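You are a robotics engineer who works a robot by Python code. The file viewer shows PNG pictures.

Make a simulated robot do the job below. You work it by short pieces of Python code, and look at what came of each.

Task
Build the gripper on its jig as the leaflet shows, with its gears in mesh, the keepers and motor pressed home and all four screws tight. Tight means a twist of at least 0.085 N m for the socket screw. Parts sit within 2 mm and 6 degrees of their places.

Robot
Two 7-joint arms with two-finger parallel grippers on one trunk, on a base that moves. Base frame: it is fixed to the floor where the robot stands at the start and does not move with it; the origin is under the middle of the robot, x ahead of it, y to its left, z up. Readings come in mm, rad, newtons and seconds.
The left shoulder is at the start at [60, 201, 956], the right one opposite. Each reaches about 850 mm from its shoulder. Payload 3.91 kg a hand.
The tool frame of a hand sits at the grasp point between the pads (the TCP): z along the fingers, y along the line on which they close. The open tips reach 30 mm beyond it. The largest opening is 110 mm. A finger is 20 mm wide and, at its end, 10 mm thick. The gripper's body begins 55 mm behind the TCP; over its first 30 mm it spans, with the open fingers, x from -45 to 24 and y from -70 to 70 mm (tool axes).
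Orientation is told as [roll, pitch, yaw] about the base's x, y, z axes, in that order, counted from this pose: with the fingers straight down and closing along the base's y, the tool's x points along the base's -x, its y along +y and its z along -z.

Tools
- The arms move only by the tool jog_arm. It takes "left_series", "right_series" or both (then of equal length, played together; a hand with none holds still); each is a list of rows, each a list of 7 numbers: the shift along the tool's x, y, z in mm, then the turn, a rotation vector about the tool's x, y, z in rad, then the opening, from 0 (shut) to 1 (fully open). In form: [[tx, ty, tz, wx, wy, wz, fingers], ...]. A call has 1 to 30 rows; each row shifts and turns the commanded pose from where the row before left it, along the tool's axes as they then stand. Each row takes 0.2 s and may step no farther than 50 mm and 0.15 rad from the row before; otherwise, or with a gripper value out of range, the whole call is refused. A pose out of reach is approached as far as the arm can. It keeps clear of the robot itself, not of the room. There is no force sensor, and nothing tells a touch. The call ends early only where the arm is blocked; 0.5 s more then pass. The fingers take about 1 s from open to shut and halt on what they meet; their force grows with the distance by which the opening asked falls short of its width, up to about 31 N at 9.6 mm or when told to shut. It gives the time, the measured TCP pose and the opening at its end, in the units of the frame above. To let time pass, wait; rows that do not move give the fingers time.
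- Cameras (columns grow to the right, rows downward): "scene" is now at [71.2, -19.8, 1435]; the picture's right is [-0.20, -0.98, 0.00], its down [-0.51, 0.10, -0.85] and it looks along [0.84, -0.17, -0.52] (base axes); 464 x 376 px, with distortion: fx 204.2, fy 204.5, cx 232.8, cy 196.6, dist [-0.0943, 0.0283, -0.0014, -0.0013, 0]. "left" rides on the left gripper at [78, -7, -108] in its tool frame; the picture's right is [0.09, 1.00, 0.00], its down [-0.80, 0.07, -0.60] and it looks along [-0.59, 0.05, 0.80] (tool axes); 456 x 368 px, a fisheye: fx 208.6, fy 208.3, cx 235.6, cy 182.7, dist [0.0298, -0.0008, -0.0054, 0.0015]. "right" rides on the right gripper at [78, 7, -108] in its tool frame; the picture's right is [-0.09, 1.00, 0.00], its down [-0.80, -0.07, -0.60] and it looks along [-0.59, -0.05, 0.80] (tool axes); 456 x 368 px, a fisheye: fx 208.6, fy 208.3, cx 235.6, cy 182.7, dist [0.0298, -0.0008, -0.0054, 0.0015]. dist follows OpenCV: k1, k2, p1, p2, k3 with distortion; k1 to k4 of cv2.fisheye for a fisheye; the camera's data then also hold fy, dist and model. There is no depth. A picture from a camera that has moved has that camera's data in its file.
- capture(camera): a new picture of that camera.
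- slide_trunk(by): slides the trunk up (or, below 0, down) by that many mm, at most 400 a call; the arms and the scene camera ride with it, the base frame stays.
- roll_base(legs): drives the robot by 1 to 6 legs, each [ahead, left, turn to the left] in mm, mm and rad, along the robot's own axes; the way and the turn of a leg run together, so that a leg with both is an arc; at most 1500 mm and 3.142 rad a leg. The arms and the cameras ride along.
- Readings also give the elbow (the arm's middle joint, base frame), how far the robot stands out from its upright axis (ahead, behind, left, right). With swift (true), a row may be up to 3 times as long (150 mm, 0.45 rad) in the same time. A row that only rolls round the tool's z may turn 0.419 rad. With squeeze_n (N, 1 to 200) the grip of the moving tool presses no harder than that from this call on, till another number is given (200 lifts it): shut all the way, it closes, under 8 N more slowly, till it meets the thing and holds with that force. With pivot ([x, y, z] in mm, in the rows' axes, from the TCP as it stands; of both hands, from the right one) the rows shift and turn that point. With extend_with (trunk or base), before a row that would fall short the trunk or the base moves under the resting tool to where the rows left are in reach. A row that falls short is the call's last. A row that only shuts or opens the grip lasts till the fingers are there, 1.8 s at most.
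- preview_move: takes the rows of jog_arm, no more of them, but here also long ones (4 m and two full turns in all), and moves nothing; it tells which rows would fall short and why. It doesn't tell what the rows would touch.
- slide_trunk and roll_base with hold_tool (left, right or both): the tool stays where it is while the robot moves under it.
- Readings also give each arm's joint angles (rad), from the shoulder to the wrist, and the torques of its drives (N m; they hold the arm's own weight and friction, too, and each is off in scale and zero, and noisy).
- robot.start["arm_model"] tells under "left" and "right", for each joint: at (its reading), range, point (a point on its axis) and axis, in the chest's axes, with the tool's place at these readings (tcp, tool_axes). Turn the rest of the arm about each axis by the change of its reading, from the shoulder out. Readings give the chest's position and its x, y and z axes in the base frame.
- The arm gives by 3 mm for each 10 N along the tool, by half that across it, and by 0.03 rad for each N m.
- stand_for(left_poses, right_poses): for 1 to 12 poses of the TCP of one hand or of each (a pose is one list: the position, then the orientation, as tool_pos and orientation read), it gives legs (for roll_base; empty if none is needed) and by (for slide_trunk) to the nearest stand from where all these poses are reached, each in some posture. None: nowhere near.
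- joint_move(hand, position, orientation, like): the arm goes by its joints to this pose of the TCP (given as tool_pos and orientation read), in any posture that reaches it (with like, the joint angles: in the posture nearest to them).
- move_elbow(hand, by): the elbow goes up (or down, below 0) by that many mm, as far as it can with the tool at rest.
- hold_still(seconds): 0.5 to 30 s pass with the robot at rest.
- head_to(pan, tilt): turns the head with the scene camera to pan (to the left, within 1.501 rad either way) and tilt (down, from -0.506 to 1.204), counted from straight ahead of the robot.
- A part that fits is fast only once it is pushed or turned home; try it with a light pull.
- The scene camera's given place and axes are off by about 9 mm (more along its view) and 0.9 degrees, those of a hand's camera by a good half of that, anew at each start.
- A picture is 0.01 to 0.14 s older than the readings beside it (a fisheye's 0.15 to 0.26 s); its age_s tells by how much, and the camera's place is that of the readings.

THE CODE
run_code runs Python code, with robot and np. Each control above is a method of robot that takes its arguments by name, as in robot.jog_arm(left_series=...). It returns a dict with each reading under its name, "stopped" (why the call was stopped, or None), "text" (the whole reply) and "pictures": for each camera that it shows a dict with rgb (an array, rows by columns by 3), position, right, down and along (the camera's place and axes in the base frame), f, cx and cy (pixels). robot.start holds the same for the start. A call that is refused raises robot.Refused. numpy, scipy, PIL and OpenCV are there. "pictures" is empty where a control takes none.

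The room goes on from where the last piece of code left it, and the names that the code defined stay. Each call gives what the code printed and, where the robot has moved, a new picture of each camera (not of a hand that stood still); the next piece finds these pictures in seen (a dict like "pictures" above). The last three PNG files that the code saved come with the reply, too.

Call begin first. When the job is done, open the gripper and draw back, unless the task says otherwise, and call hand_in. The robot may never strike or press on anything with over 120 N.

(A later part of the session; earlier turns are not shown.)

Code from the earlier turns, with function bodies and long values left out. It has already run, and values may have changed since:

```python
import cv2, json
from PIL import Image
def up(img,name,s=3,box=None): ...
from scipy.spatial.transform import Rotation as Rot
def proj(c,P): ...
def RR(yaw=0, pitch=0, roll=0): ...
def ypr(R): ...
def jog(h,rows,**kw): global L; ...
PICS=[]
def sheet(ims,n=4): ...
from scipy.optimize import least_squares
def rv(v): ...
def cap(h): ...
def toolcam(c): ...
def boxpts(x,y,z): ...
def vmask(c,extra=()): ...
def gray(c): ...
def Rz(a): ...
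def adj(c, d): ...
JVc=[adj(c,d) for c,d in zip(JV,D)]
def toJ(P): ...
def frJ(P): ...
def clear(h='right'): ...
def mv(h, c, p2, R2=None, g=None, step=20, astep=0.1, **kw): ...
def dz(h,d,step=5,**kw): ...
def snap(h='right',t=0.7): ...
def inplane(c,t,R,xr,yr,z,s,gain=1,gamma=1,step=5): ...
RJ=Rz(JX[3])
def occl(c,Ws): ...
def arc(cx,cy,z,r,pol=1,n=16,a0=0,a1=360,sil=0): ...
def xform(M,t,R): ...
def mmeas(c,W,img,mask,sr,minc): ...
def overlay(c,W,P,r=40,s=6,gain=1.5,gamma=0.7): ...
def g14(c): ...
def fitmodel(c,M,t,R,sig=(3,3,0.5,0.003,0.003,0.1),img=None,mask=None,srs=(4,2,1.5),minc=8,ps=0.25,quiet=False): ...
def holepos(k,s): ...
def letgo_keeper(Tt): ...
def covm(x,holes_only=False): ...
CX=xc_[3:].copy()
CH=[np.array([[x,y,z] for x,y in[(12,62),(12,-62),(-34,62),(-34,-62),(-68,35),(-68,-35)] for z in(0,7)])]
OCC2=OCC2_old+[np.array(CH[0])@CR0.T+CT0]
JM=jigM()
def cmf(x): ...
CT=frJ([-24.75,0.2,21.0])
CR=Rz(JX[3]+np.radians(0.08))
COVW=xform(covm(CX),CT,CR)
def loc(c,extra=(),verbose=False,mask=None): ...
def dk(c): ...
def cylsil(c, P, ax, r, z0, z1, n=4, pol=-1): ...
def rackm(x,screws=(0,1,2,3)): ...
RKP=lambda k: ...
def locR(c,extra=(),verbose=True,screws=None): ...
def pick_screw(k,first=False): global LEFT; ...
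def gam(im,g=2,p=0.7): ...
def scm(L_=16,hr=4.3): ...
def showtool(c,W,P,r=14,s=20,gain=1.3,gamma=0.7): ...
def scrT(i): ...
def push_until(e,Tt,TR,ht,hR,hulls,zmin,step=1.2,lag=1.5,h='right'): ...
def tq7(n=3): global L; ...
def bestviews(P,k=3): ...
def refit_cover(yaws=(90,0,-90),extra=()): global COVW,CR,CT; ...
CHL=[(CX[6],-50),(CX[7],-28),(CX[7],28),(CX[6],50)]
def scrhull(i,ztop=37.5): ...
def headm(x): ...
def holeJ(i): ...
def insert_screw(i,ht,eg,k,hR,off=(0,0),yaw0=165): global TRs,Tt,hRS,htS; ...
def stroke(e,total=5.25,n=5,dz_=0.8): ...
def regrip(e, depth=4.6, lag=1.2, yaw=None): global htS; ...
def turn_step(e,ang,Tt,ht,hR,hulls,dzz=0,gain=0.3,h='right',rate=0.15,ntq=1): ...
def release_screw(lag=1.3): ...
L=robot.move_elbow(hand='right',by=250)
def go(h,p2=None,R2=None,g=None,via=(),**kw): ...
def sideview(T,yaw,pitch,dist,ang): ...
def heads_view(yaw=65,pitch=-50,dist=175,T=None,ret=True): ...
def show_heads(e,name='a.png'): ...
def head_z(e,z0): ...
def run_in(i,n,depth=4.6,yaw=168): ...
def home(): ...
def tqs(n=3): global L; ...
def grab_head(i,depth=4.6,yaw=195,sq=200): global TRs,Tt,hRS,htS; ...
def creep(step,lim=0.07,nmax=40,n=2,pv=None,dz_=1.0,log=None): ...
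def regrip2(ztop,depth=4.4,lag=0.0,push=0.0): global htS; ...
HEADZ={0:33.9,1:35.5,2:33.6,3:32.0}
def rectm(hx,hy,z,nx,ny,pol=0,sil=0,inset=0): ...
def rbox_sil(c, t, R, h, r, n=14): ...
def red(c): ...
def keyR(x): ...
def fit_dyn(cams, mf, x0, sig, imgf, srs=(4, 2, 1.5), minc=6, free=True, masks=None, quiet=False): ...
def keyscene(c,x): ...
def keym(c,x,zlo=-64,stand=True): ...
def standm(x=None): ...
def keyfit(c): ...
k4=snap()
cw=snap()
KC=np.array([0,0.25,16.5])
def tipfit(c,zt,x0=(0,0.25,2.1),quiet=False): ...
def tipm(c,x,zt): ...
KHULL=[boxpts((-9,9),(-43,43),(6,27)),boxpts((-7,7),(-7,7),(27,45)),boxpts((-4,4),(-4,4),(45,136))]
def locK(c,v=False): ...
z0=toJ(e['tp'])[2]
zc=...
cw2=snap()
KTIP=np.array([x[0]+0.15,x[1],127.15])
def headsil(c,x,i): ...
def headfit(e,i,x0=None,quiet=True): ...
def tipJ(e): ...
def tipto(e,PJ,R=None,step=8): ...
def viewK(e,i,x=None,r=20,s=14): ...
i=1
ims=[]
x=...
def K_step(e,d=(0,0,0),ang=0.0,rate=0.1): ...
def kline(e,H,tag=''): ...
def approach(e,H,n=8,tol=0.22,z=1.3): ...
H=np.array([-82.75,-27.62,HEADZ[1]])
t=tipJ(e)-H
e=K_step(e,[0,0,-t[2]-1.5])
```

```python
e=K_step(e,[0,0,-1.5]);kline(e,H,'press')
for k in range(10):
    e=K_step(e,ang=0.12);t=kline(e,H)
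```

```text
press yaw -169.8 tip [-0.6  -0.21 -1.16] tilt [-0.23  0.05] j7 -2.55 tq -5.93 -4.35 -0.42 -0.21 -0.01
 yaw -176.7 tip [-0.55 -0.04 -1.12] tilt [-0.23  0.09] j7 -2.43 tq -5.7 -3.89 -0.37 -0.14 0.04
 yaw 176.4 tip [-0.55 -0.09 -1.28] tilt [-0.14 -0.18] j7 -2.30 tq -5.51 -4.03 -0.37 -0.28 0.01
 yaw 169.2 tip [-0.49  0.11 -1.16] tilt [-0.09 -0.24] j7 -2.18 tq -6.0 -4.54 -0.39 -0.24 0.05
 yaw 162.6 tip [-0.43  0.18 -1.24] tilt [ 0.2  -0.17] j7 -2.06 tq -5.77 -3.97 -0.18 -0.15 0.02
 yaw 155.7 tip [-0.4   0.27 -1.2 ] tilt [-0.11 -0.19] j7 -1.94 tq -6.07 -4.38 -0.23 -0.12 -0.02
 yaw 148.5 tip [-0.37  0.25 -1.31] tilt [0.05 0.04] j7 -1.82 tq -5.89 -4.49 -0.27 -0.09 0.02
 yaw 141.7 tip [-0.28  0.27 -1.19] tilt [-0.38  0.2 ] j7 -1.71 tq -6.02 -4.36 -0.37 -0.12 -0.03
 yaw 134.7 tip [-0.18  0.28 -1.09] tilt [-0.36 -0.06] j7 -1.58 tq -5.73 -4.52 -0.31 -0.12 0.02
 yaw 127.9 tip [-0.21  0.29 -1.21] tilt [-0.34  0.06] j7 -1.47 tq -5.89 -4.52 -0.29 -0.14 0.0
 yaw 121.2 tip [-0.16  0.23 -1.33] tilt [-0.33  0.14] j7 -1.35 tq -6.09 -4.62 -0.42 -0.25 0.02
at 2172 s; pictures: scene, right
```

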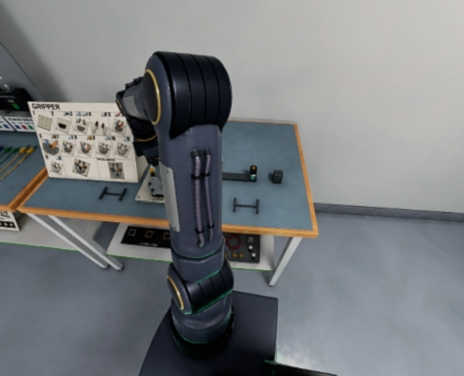

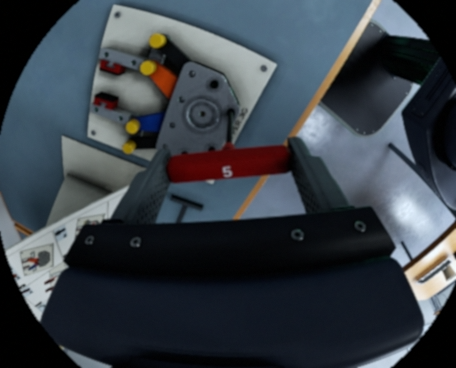

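```python
while L['right_joint angles'][6]<2.4:
    e=K_step(e,[0,0,-0.07],ang=0.45,rate=0.15);t=kline(e,H)
print(tipfit(e,127.15).round(2))
Image.fromarray(viewK(e,1,H)).save('a.png')
```

```text
yaw 95.5 tip [ 0.06  0.3  -1.36] tilt [-0.48  0.57] j7 -0.91 tq -6.28 -4.66 -0.52 -0.05 0.02
 yaw 69.8 tip [ 0.29  0.04 -1.99] tilt [-0.19  0.26] j7 -0.45 tq -5.92 -4.54 -0.25 -0.11 0.05
 yaw 44.0 tip [ 0.84 -0.1  -2.33] tilt [-0.16  0.55] j7 -0.01 tq -5.93 -4.43 -0.32 -0.12 0.0
 yaw 18.2 tip [ 1.3  -0.28 -2.09] tilt [-0.18  0.52] j7 0.45 tq -5.84 -4.43 -0.33 -0.12 0.01
 yaw -7.7 tip [ 1.1  -0.35 -2.18] tilt [0.09 0.13] j7 0.91 tq -5.64 -4.19 -0.17 -0.05 0.02
 yaw -33.3 tip [ 0.76 -0.45 -2.24] tilt [-0.32  0.13] j7 1.34 tq -5.57 -4.23 -0.3 -0.05 0.02
 yaw -59.3 tip [ 0.22 -0.64 -1.86] tilt [-0.43  0.27] j7 1.79 tq -5.61 -4.3 -0.26 -0.12 0.01
 yaw -84.8 tip [-0.05 -0.7  -1.98] tilt [-0.32  0.11] j7 2.24 tq -5.4 -4.16 -0.27 -0.06 0.02
 yaw -110.6 tip [-0.28 -0.46 -1.9 ] tilt [-0.31  0.26] j7 2.68 tq -5.52 -4.33 -0.29 -0.08 0.03
dyn n [30] res 0.08
[3.16 0.45 2.07]
at 2187 s; pictures: scene, right, a.png
```

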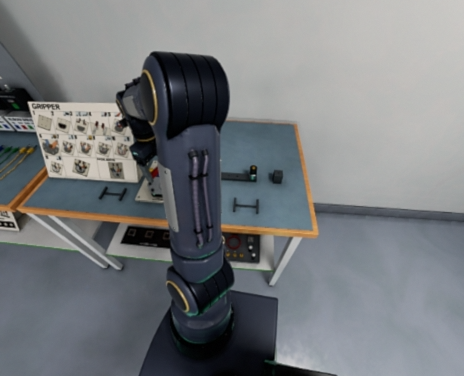

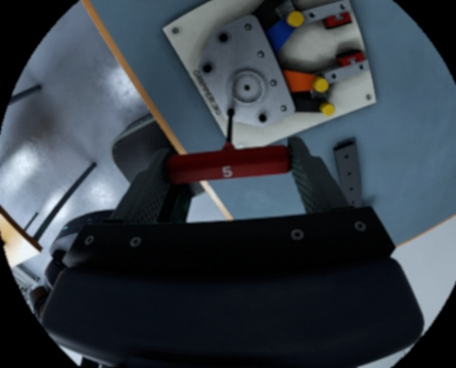

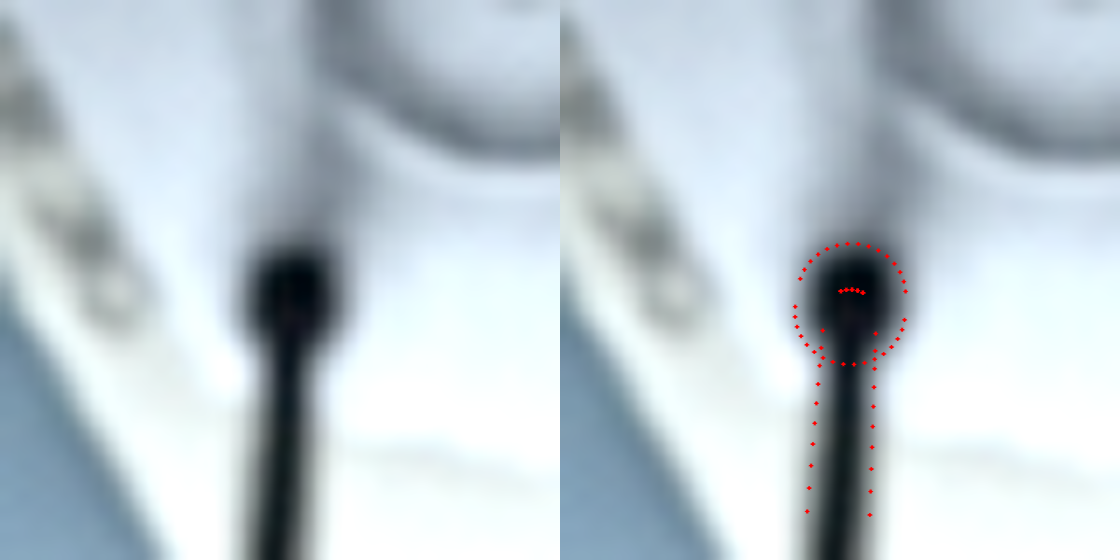

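```python
KTIP[0]=0.0
def rewind(e,ang=5.236):
    e=K_step(e,[0,0,6.5]);n=int(np.ceil(ang/0.3))
    jog('right',[[0,0,0,0,0,-ang/n,0.]]*n);return locK(snap())
def engage(e,H,depth=3.0):
    e=approach(e,H);t=tipJ(e)-H
    e=K_step(e,[0,0,-t[2]-1.3]);kline(e,H,'press')
    e=K_step(e,[0,0,-(depth-1.3)]);kline(e,H,'press');return e
def kstroke(e,H,total=5.236,step=0.44,lim=0.09):
    n=int(round(total/step))
    for k in range(n):
        if L['right_joint angles'][6]+total/n>2.93: print('limit');break
        e=K_step(e,[0,0,-total/n/6.28],ang=total/n,rate=0.15)
        if k%3==2: kline(e,H)
        if L['right_joint torques'][6]>lim: kline(e,H,'TORQUE');break
    return e
HEADZ[1]=34.67;H[2]=HEADZ[1]
e=rewind(e);e=engage(e,H);e=kstroke(e,H)
HEADZ[1]-=0.833;H[2]=HEADZ[1]
e=rewind(e);e=engage(e,H);e=kstroke(e,H)
HEADZ[1]-=0.833;print(HEADZ)
```

```text
appr yaw -171.0 tip [0.96 0.22 4.21] tilt [ 0.24 -0.12] j7 -2.52 tq -6.55 -5.14 -0.05 0.03 0.06
 appr yaw -171.0 tip [-0.5   0.43  0.74] tilt [ 0.31 -0.11] j7 -2.52 tq -6.95 -5.15 -0.02 0.0 0.0
 appr yaw -171.0 tip [0.19 0.3  0.86] tilt [ 0.27 -0.13] j7 -2.52 tq -6.76 -5.23 -0.03 -0.01 0.0
 appr yaw -171.0 tip [-0.12 -0.93  1.9 ] tilt [ 0.25 -0.12] j7 -2.52 tq -6.55 -5.38 -0.03 0.01 -0.01
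 appr yaw -171.0 tip [-0.09  0.75  0.92] tilt [ 0.24 -0.15] j7 -2.52 tq -6.8 -5.29 -0.02 -0.01 0.02
 appr yaw -171.0 tip [ 0.61 -0.5   1.91] tilt [ 0.3  -0.07] j7 -2.52 tq -6.69 -5.07 0.0 0.01 0.04
 appr yaw -171.0 tip [-0.82  0.2   1.05] tilt [ 0.29 -0.07] j7 -2.52 tq -6.58 -5.12 0.0 0.03 0.01
 appr yaw -171.0 tip [0.49 0.01 1.33] tilt [ 0.23 -0.13] j7 -2.52 tq -6.89 -5.22 -0.03 -0.01 0.02
press yaw -170.5 tip [-0.11 -0.12 -1.1 ] tilt [-0.17 -0.13] j7 -2.54 tq -6.38 -5.13 0.02 0.06 0.05
press yaw -170.5 tip [-0.12 -0.12 -1.18] tilt [-0.1  -0.03] j7 -2.54 tq -5.77 -3.94 -0.04 0.07 -0.02
 yaw 114.5 tip [ 0.12 -0.09 -1.12] tilt [-0.33  0.28] j7 -1.24 tq -5.63 -4.42 -0.19 -0.11 -0.01
 yaw 39.6 tip [ 0.75 -0.32 -2.08] tilt [-0.2   0.37] j7 0.07 tq -5.46 -4.22 -0.09 -0.05 0.04
 yaw -35.4 tip [ 0.52 -0.27 -2.37] tilt [-0.22  0.23] j7 1.37 tq -5.23 -4.36 -0.09 -0.07 -0.01
 yaw -110.6 tip [-0.1  -0.21 -3.15] tilt [-0.36 -0.12] j7 2.68 tq -6.17 -5.37 -0.21 -0.06 0.03
 appr yaw -170.8 tip [ 0.06 -0.34  4.69] tilt [ 0.28 -0.1 ] j7 -2.53 tq -6.33 -5.25 -0.05 0.03 0.03
 appr yaw -170.9 tip [ 0.17 -0.07  1.08] tilt [ 0.26 -0.11] j7 -2.53 tq -6.32 -5.54 -0.03 0.01 0.02
press yaw -170.3 tip [ 0.18  0.08 -0.97] tilt [-0.01  0.09] j7 -2.55 tq -6.5 -5.54 0.01 -0.14 0.04
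press yaw -170.3 tip [ 0.06 -0.23 -2.91] tilt [-0.07  0.17] j7 -2.55 tq -6.38 -5.29 -0.12 -0.19 0.02
 yaw 114.6 tip [ 0.17 -0.16 -3.3 ] tilt [-0.19 -0.19] j7 -1.24 tq -6.63 -5.68 0.04 -0.24 0.0
 yaw 39.5 tip [ 1.06 -0.26 -3.69] tilt [-0.27 -0.07] j7 0.07 tq -6.26 -5.5 0.05 -0.2 -0.01
 yaw -35.1 tip [ 0.87 -0.38 -3.84] tilt [-0.06  0.14] j7 1.36 tq -5.76 -5.64 0.0 -0.19 0.01
 yaw -110.4 tip [-0.2  -0.07 -3.6 ] tilt [0.06 0.05] j7 2.68 tq -5.79 -5.78 0.09 -0.28 0.02
{0: 33.9, 1: 33.004000000000005, 2: 33.6, 3: 32.0}
at 2259 s; pictures: scene, right
```

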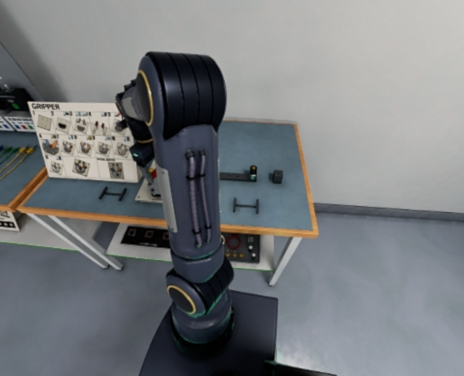

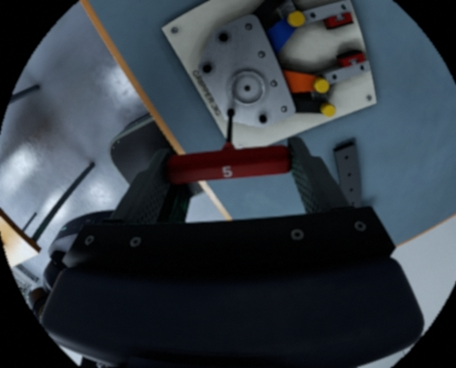

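```python
def kcreep(step=0.05,lim=0.075,amax=5.236,dzr=1/6.283):
    a=0;out=[];pv=[float(v) for v in KTIP]
    while a<amax-1e-6:
        s=min(step,amax-a)
        if L['right_joint angles'][6]+s>2.93: print(' limit');break
        jog('right',[[0,0,dzr*s,0,0,s,0.]],pivot=pv);a+=s;v=L['right_joint torques'][6];out.append(v)
        if v>lim:
            vv=tqs(4)
            if vv.mean()>lim: print(' at %.2f'%a,'torque',v,vv);print(np.round(out[-25:],2));return a,True
    print(' turned %.2f'%a,'max',max(out),'mean',np.round([np.mean(o) for o in np.array_split(out,8)],3));return a,False
H[2]=HEADZ[1]
e=rewind(e);e=engage(e,H,3.3)
a,hit=kcreep();e=locK(snap());kline(e,H)
```

```text
appr yaw -170.6 tip [ 0.52 -0.18  4.41] tilt [-0.05 -0.12] j7 -2.54 tq -6.18 -5.19 -0.01 0.03 0.04
 appr yaw -170.6 tip [-0.3   0.51  1.91] tilt [-0.03 -0.16] j7 -2.54 tq -6.12 -5.44 -0.05 0.06 -0.01
 appr yaw -170.6 tip [-0.04  0.16  0.93] tilt [ 0.01 -0.15] j7 -2.54 tq -6.61 -5.53 -0.02 0.03 0.0
press yaw -170.6 tip [ 0.06  0.48 -0.85] tilt [-0.   -0.25] j7 -2.54 tq -6.66 -5.48 0.05 -0.04 0.01
press yaw -170.6 tip [-0.07 -0.02 -1.3 ] tilt [ 0.1  -0.22] j7 -2.54 tq -5.42 -4.52 0.12 -0.06 -0.01
 turned 5.24 max 0.12 mean [0.043 0.029 0.03  0.03  0.02  0.037 0.025 0.025]
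 yaw -109.9 tip [-0.16 -0.01 -1.95] tilt [-0.23  0.33] j7 2.65 tq -4.47 -4.28 -0.09 -0.08 0.01
at 2338 s; pictures: scene
```

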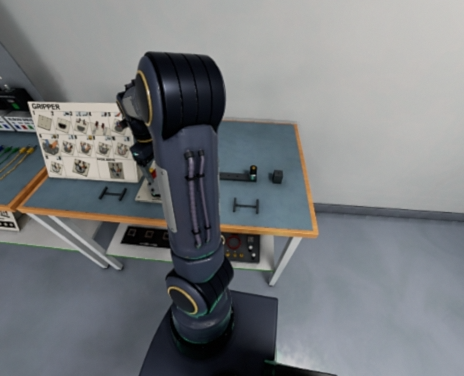

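```python
HEADZ[1]=32.3;H[2]=HEADZ[1]
e=rewind(e);e=engage(e,H,3.5)
for k in range(6):
    a,hit=kcreep(amax=0.87,dzr=0.05);e=locK(snap());kline(e,H)
    if hit: break
```

```text
appr yaw -169.9 tip [0.5  0.66 4.09] tilt [-0.22  0.12] j7 -2.56 tq -5.98 -5.21 -0.01 -0.02 0.04
 appr yaw -169.9 tip [-0.29 -0.21  1.5 ] tilt [-0.27  0.12] j7 -2.56 tq -6.05 -5.13 -0.04 0.02 0.02
 appr yaw -169.9 tip [ 0.31 -0.26  0.6 ] tilt [-0.2   0.05] j7 -2.57 tq -6.23 -5.19 -0.02 0.02 0.0
 appr yaw -169.9 tip [-0.17  0.54  1.7 ] tilt [-0.21  0.07] j7 -2.56 tq -6.26 -5.21 -0.03 0.04 0.02
 appr yaw -169.9 tip [-0.45 -0.77  1.7 ] tilt [-0.22  0.12] j7 -2.56 tq -6.0 -5.12 -0.02 0.05 0.01
 appr yaw -169.9 tip [0.06 0.13 0.75] tilt [-0.21  0.1 ] j7 -2.56 tq -6.24 -4.97 -0.01 -0.02 0.0
press yaw -169.9 tip [ 0.18  0.03 -0.89] tilt [-0.32  0.15] j7 -2.57 tq -6.17 -5.16 -0.13 -0.03 -0.01
press yaw -170.0 tip [-0.12  0.08 -1.23] tilt [0.12 0.19] j7 -2.56 tq -5.21 -4.49 -0.16 -0.15 0.03
 turned 0.87 max 0.05 mean [ 0.033  0.023  0.     0.005  0.025  0.02   0.025 -0.035]
 yaw 140.5 tip [ 0.27  0.2  -3.8 ] tilt [-0.16  0.19] j7 -1.71 tq -5.98 -5.18 -0.21 -0.01 0.01
 turned 0.87 max 0.06 mean [ 0.023  0.01   0.02  -0.005  0.     0.045 -0.005  0.06 ]
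 yaw 90.7 tip [ 0.23  0.02 -4.06] tilt [-0.14  0.14] j7 -0.83 tq -6.15 -5.39 -0.23 -0.09 0.04
 at 0.30 torque 0.08 [0.12 0.13 0.08 0.02]
[0.01 0.02 0.02 0.09 0.04 0.08]
 yaw 73.6 tip [ 0.45  0.   -4.07] tilt [-0.19  0.27] j7 -0.54 tq -6.05 -5.2 -0.25 -0.04 0.1
at 2383 s; pictures: scene, right
```

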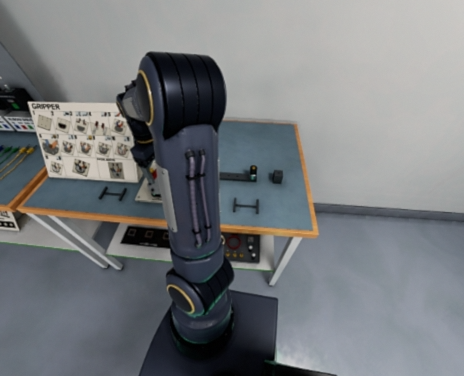

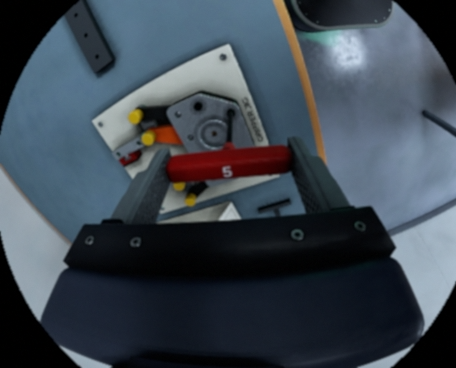

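```python
def ktight(target=0.16,step=0.03,n=6,nmax=25):
    pv=[float(v) for v in KTIP]
    for k in range(nmax):
        if L['right_joint angles'][6]+step>2.93: print(' limit');return False
        jog('right',[[0,0,0,0,0,step,0.]],pivot=pv);v0=L['right_joint torques'][6];v=tqs(n)
        print('  j7 %.3f'%L['right_joint angles'][6],v0,'mean %.3f sd %.3f'%(v.mean(),v.std()),'w',L['right_width'])
        if v.mean()>target: return True
    return False
print(tqs(8))
ktight(0.15,nmax=12)
e=locK(snap());kline(e,H)
```

```text
[ 0.09  0.1   0.1   0.02  0.09  0.09  0.06 -0.01]
  j7 -0.506 0.07 mean 0.063 sd 0.032 w 83.1
  j7 -0.476 0.08 mean 0.067 sd 0.014 w 83.1
  j7 -0.447 0.06 mean 0.090 sd 0.019 w 83.1
  j7 -0.419 0.07 mean 0.085 sd 0.020 w 83.1
  j7 -0.387 0.08 mean 0.088 sd 0.013 w 83.1
  j7 -0.347 0.09 mean 0.082 sd 0.024 w 83.1
  j7 -0.330 0.13 mean 0.090 sd 0.010 w 83.1
  j7 -0.300 0.13 mean 0.113 sd 0.016 w 83.1
  j7 -0.262 0.15 mean 0.117 sd 0.016 w 83.1
  j7 -0.234 0.14 mean 0.118 sd 0.021 w 83.1
  j7 -0.204 0.15 mean 0.122 sd 0.030 w 83.1
  j7 -0.176 0.15 mean 0.113 sd 0.009 w 83.1
 yaw 52.9 tip [ 0.82 -0.09 -4.06] tilt [-0.17  0.5 ] j7 -0.18 tq -5.92 -5.53 -0.24 -0.05 0.11
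at 2431 s; pictures: scene, right
```

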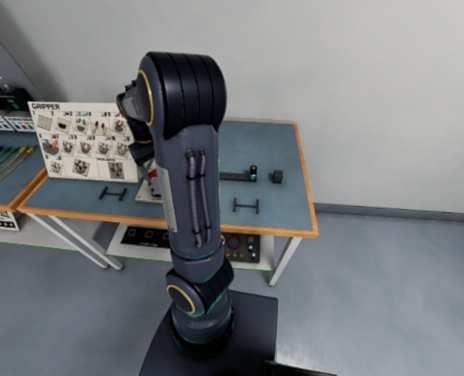

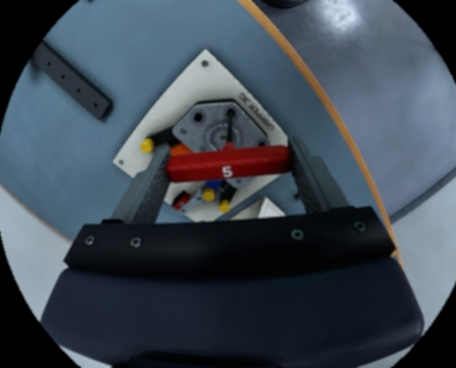

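```python
ktight(0.155,step=0.04,nmax=10)
e=locK(snap());kline(e,H);print(tqs(8).mean())
```

```text
j7 -0.140 0.17 mean 0.125 sd 0.015 w 83.1
  j7 -0.094 0.12 mean 0.125 sd 0.035 w 83.1
  j7 -0.058 0.14 mean 0.137 sd 0.015 w 83.1
  j7 -0.012 0.1 mean 0.128 sd 0.057 w 83.1
  j7 0.021 0.19 mean 0.130 sd 0.010 w 83.1
  j7 0.065 0.2 mean 0.140 sd 0.026 w 83.1
  j7 0.096 0.21 mean 0.150 sd 0.019 w 83.1
  j7 0.140 0.22 mean 0.170 sd 0.021 w 83.1
 yaw 34.6 tip [ 1.19 -0.01 -4.08] tilt [-0.22  0.36] j7 0.14 tq -6.08 -6.0 -0.34 -0.18 0.17
0.15750000000000003
at 2464 s; pictures: scene, right
```

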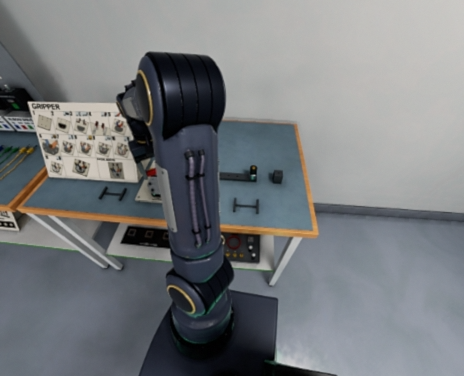

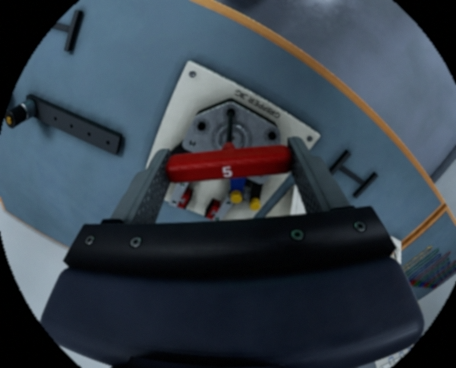

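```python
def kunload():
    pv=[float(v) for v in KTIP]
    for k in range(5):
        jog('right',[[0,0,0,0,0,-0.02,0.]],pivot=pv);v=tqs(4);print('  back',L['right_joint angles'][6],v.mean().round(3))
        if v.mean()<0.04: break
def klift(e,H):
    for d in(1.5,2,3):
        e=K_step(e,[0,0,d]);kline(e,H,'lift')
    e=K_step(e,[0,0,22]);return e
kunload();e=locK(snap());e=klift(e,H);HEADZ[1]=32.0
print(tqs(8).mean())
```

```text
back 0.127 0.038
lift yaw 35.5 tip [ 1.45 -0.15 -3.58] tilt [-0.1  0.3] j7 0.13 tq -6.45 -6.16 -0.16 -0.11 0.05
lift yaw 35.6 tip [ 1.83  0.03 -1.84] tilt [0.11 0.3 ] j7 0.13 tq -6.56 -6.04 -0.02 0.14 0.05
lift yaw 35.8 tip [2.24 0.32 0.26] tilt [0.17 0.41] j7 0.13 tq -6.9 -6.22 0.07 0.2 0.14
0.18375
at 2479 s; pictures: scene, right
```

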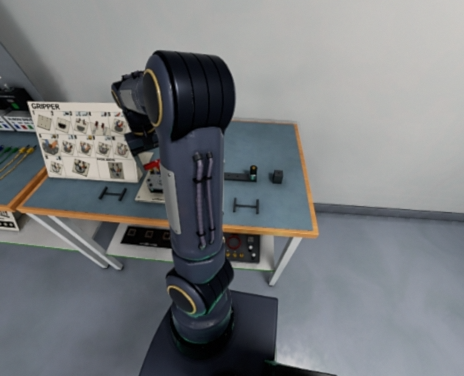

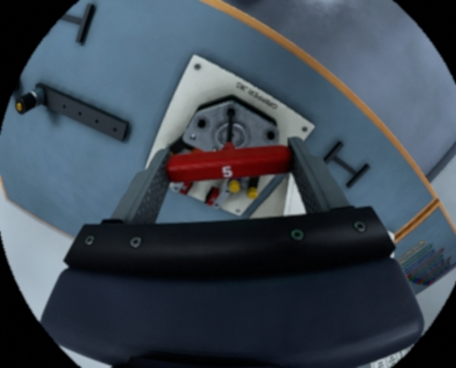

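```python
c=snap();print(L['right_joint torques'],toJ(c['tp']+c['tR']@KTIP).round(1))
s=cap('scene')
a=cv2.resize(gam(c['rgb'][40:230,140:320],1.3,.8),None,fx=4,fy=4,interpolation=cv2.INTER_CUBIC)
prev=[p for p in PICS if p['name']=='right'][-7]
b=cv2.resize(gam(prev['rgb'][40:230,140:320],1.3,.8),None,fx=4,fy=4,interpolation=cv2.INTER_CUBIC)
Image.fromarray(np.hstack([b,a])).save('a.png');up(s['rgb'],'b.png',8,(120,140,220,220))
```

```text
[-1.25, -6.59, 2.17, -5.56, 0.29, 0.89, 0.24] [-76.9 -27.   55.3]
at 2480 s; pictures: scene, a.png, b.png
```

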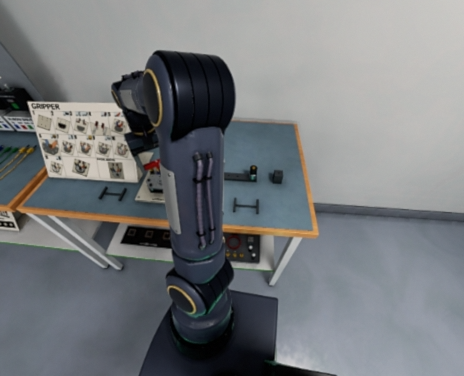

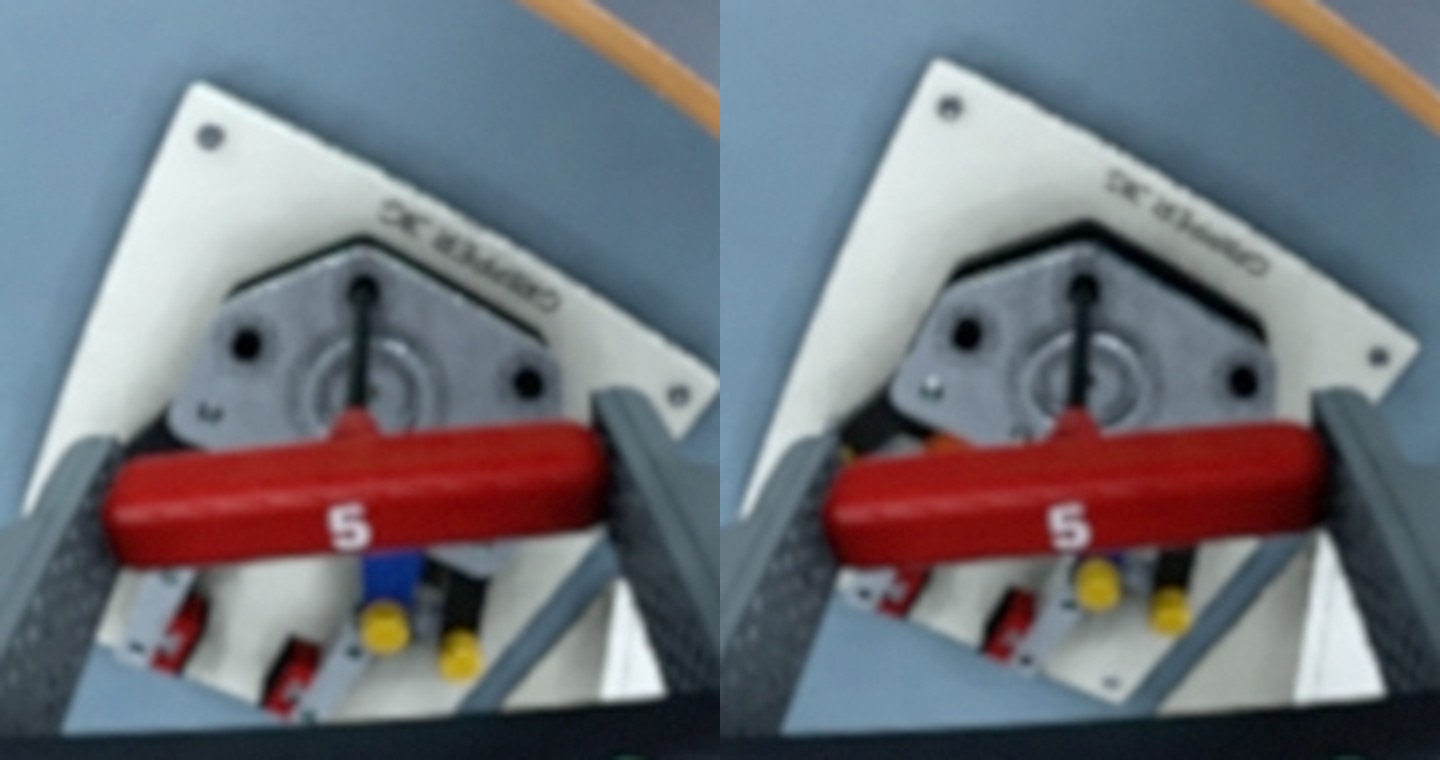

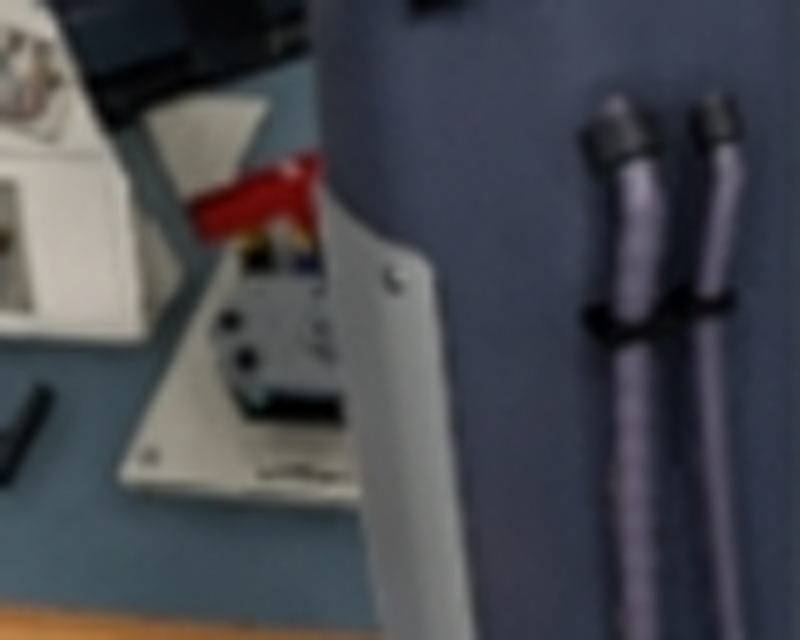

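```python
def locJ(c,extra=None,zpad=30):
    # jig edges only
    occ=[np.r_[o,o+[0,0,zpad]] for o in OCC2]
    m1=vmask(c,list(KHULL if extra is None else extra)+occl(c,occ));d=np.zeros(6);img=gray(c)
    for it in range(3):
        I,E,n=mmeas(adj(c,d),JM,img,m1,4 if it==0 else 1.5,20)
        s=least_squares(lambda x:np.r_[((proj(adj(c,x),JM[I,:3])-E)*n).sum(1)/0.25,x/0.5],d,loss='soft_l1');d=s.x
    e=adj(c,d);e['sd']=np.sqrt(np.diag(np.linalg.inv(s.jac.T@s.jac)));e['n']=len(I);return e
e=locJ(c);print(e['n'],e['sd'].round(2),tipJ(e).round(2),np.degrees(e['tR'][:2,2]).round(2))
OUT=[(12,-54),(12,54),(4,62),(-30,62),(-68,33),(-68,-33),(-30,-62),(4,-62)]
print(np.array(CH[0]).round(1))
def covfull(x=None):
    M=[covm(CX)[:48],covm(CX)[96:]]
    for i in range(4): M+=[arc(*CHL[i],HEADZ[i]-21-1.5,4.4,-1,12)]
    return np.concatenate(M)
# guess: rear lifted by 27 mm about the finger tips
best=None
for tilt in(6,8,10,12):
    R=rv([0,np.radians(tilt),0])@CR;t=e['tp']+e['tR']@KTIP-R@np.array([*CHL[1],7.5])
    t2,R2=fitmodel(e,covfull(),t,R,img=g14(e),minc=4,sig=(3,3,3,.1,.1,.1),mask=vmask(e,KHULL),srs=(4,3,2,1.2))
    print(toJ(t2).round(1),np.degrees(Rot.from_matrix(RJ.T@R2).as_rotvec()).round(2))
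    if tilt==8: best=(t2,R2)
Image.fromarray(overlay(e,xform(covfull(),*best),frJ([-30,0,40]),r=110,s=5,gain=1.3)).save('a.png')
```

```text
93 [0.3  0.31 0.29 0.59 0.69 0.33] [-77.34 -26.34  55.11] [0.74 0.71]
[[ 12  62   0]
 [ 12  62   7]
 [ 12 -62   0]
 [ 12 -62   7]
 [-34  62   0]
 [-34  62   7]
 [-34 -62   0]
 [-34 -62   7]
 [-68  35   0]
 [-68  35   7]
 [-68 -35   0]
 [-68 -35   7]]
fit n 27/144 res 0.20 d [-0.82 -1.22 -3.19] [-0.82 -3.34 -0.67]
[-21.   -0.3  38.4] [-0.8   2.66 -1.4 ]
fit n 26/144 res 0.20 d [-0.43 -1.28 -1.65] [-1.25 -4.72 -0.57]
[-21.1  -0.3  37.9] [-1.22  3.27 -1.35]
fit n 25/144 res 0.22 d [-0.06 -1.38 -0.43] [-2.06 -5.68 -0.4 ]
[-21.3  -0.4  37.2] [-2.04  4.31 -1.27]
fit n 28/144 res 0.24 d [-1.46 -2.04 -2.77] [-6.84  0.02  1.39]
[-23.4  -1.1  32.9] [-7.02 11.96 -0.02]
at 2480 s; pictures: a.png
```

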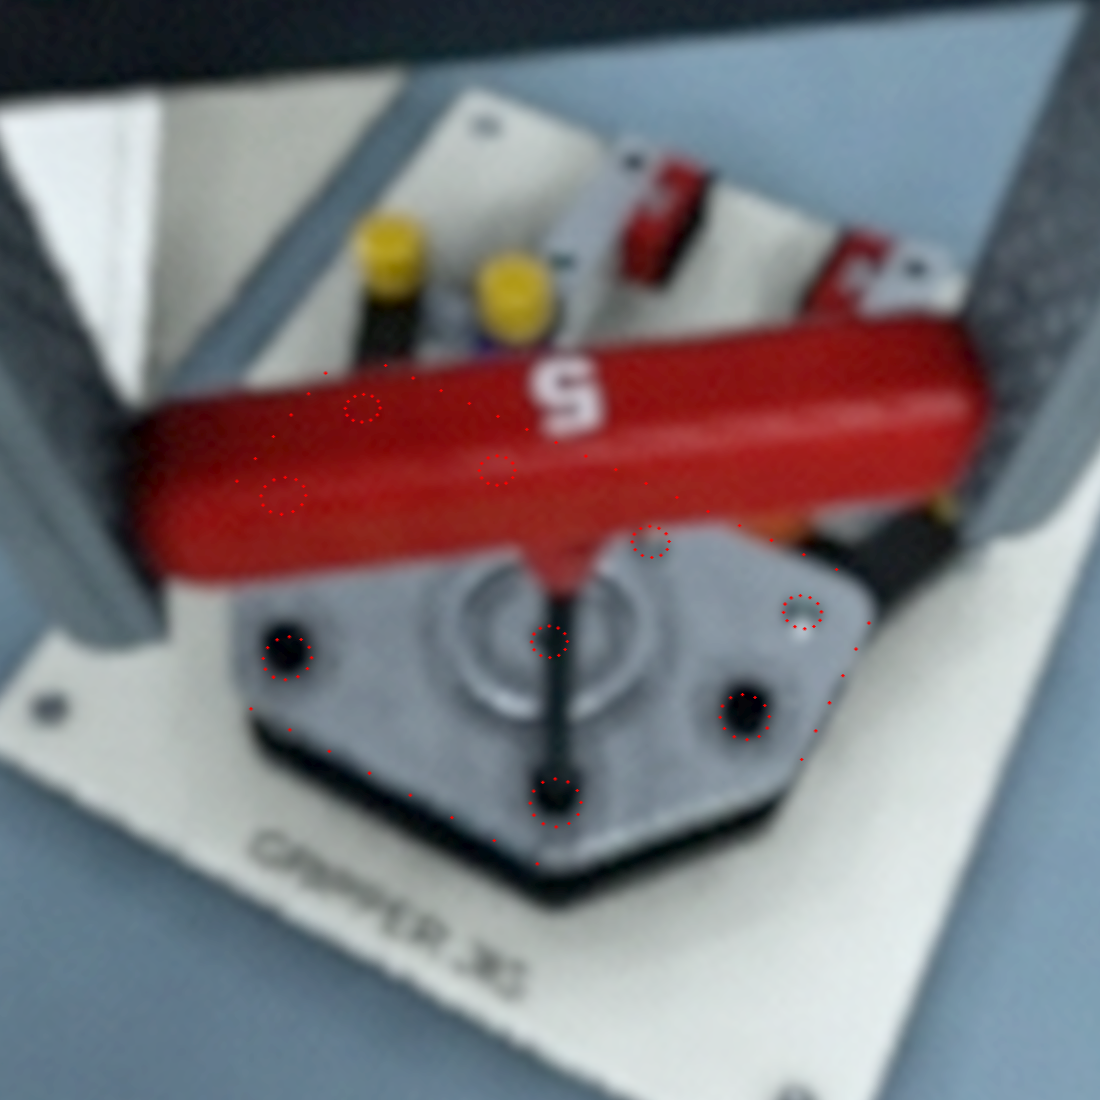

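```python
Image.fromarray(np.hstack([inplane(JVc[k],frJ([0,0,0]),RJ,(-115,115),(-105,105),0,3,1.0,1.2,step=20) for k in(0,3)])).save('a.png')
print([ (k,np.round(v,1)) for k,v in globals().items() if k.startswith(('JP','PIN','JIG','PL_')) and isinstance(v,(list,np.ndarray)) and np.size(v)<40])
for k in range(5):
    jog('right',[[*(e['tR'].T@np.array([0,0,-1.3])).tolist(),0,0,0,0.]]*3);e=locJ(snap());print(tipJ(e).round(2),np.degrees(e['tR'][:2,2]).round(2),L['right_joint torques'])
Image.fromarray(overlay(e,COVW,frJ([-30,0,30]),r=110,s=4,gain=1.3)).save('b.png')
```

```text
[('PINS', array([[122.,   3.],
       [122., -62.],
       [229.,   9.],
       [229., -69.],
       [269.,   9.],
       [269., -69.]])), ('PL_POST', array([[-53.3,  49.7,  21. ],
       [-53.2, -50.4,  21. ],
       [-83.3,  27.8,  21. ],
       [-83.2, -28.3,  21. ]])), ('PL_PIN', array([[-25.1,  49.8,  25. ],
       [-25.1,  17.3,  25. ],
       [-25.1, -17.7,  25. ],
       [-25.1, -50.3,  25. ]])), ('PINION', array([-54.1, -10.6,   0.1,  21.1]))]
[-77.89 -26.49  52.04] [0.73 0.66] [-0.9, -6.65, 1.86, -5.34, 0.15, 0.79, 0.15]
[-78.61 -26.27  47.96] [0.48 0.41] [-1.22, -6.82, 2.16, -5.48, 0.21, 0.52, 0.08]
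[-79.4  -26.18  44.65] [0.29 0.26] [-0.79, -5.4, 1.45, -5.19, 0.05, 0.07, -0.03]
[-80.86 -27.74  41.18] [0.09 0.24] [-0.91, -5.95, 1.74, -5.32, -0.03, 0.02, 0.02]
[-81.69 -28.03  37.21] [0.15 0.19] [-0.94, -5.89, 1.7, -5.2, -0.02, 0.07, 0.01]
at 2488 s; pictures: scene, right, a.png, b.png
```

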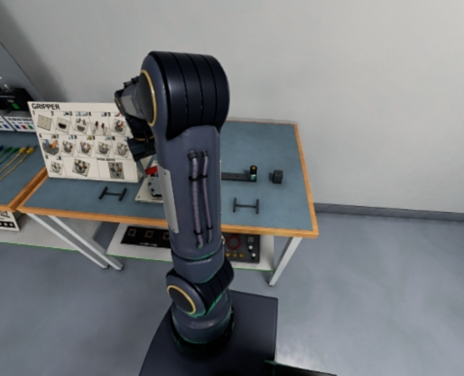

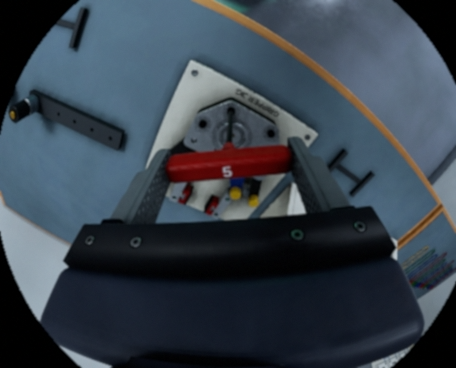

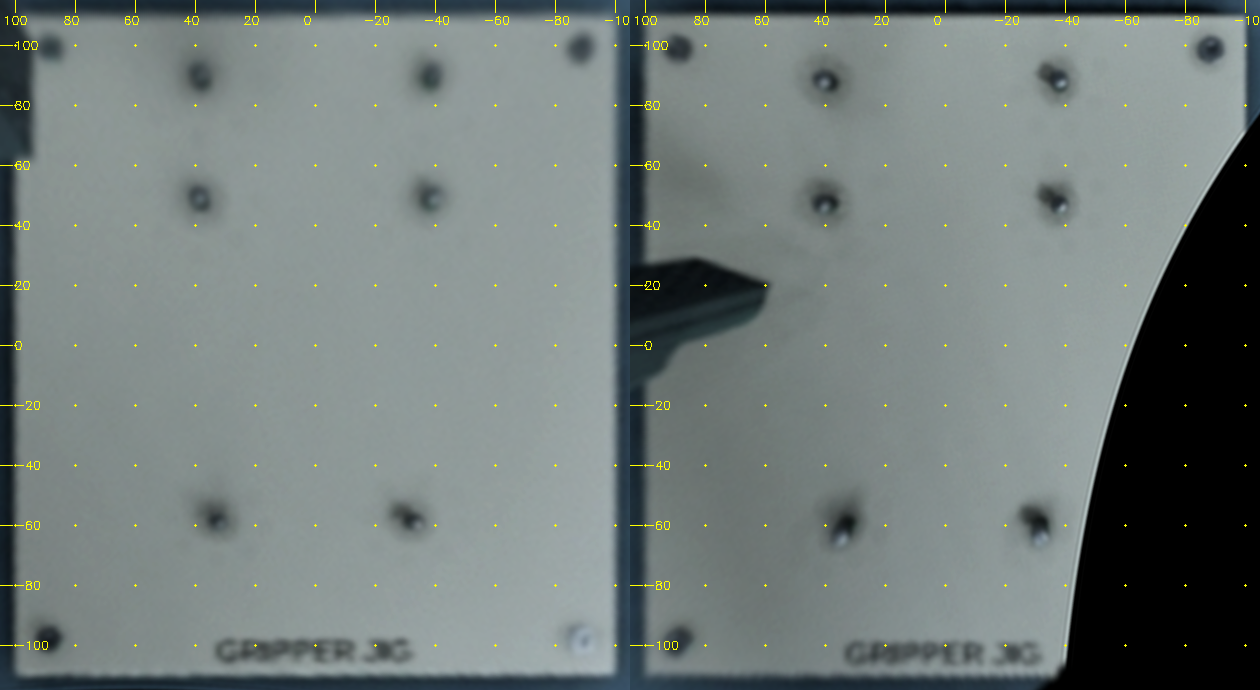

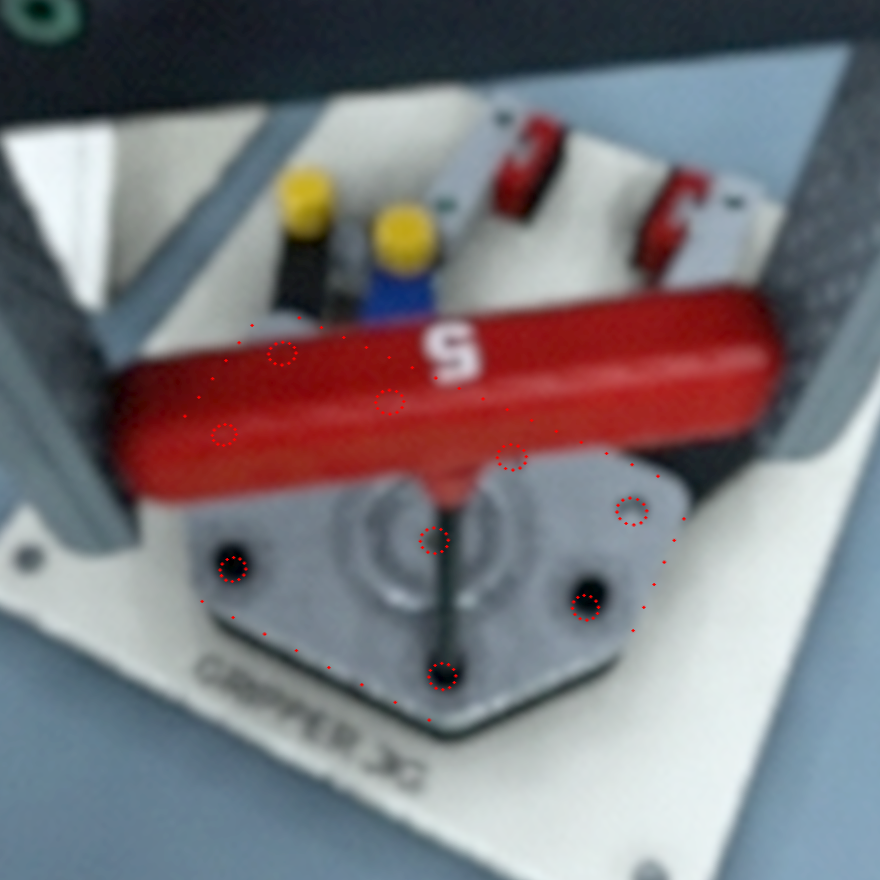

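```python
dz('right',6,step=2);print(tqs(3),L['right_joint torques']);dz('right',25)
def cover_check(yaws=(35,110,190,110,-20,-100),z=185):
    global CT,CR,COVW
    vs=[]
    for yaw in yaws:
        R=RR(yaw,0);p=frJ([-30,0,z])+Rz(np.radians(yaw))@np.array([22,-12,0])
        go('right',p,R,quiet=True);vs.append(snap())
    es=[locJ(v,zpad=0) for v in vs]
    for e in es:
        t2,R2=fitmodel(e,np.r_[covfull(),covm(CX)[108:]],CT,CR,img=g14(e),minc=4,sig=(3,3,3,.05,.05,.05),mask=vmask(e,KHULL),srs=(3,2,1.2),quiet=True)
        print(e['n'],toJ(t2).round(1),np.degrees(Rot.from_matrix(RJ.T@R2).as_rotvec()).round(2))
    return es
es=cover_check()
Image.fromarray(sheet([inplane(e,frJ([0,0,0]),RJ,(-105,110),(-100,100),20,2.5,1.3,0.8,step=20) for e in es],3)).save('a.png')
```

```text
[-0.03  0.01 -0.01] [-0.98, -5.51, 1.6, -5.24, -0.01, 0.03, -0.01]
112 [-24.9   0.1  20.7] [-0.52  1.49 -0.2 ]
100 [-25.    0.   20.7] [ 0.04  1.44 -0.2 ]
94 [-24.6   0.   21.3] [ 1.55  0.   -0.24]
104 [-25.    0.1  21.3] [ 0.22  0.47 -0.08]
120 [-24.8   0.2  20. ] [-0.59  0.12 -0.06]
105 [-25.    0.4  20.1] [ 1.    1.04 -0.13]
at 2513 s; pictures: scene, right, a.png
```

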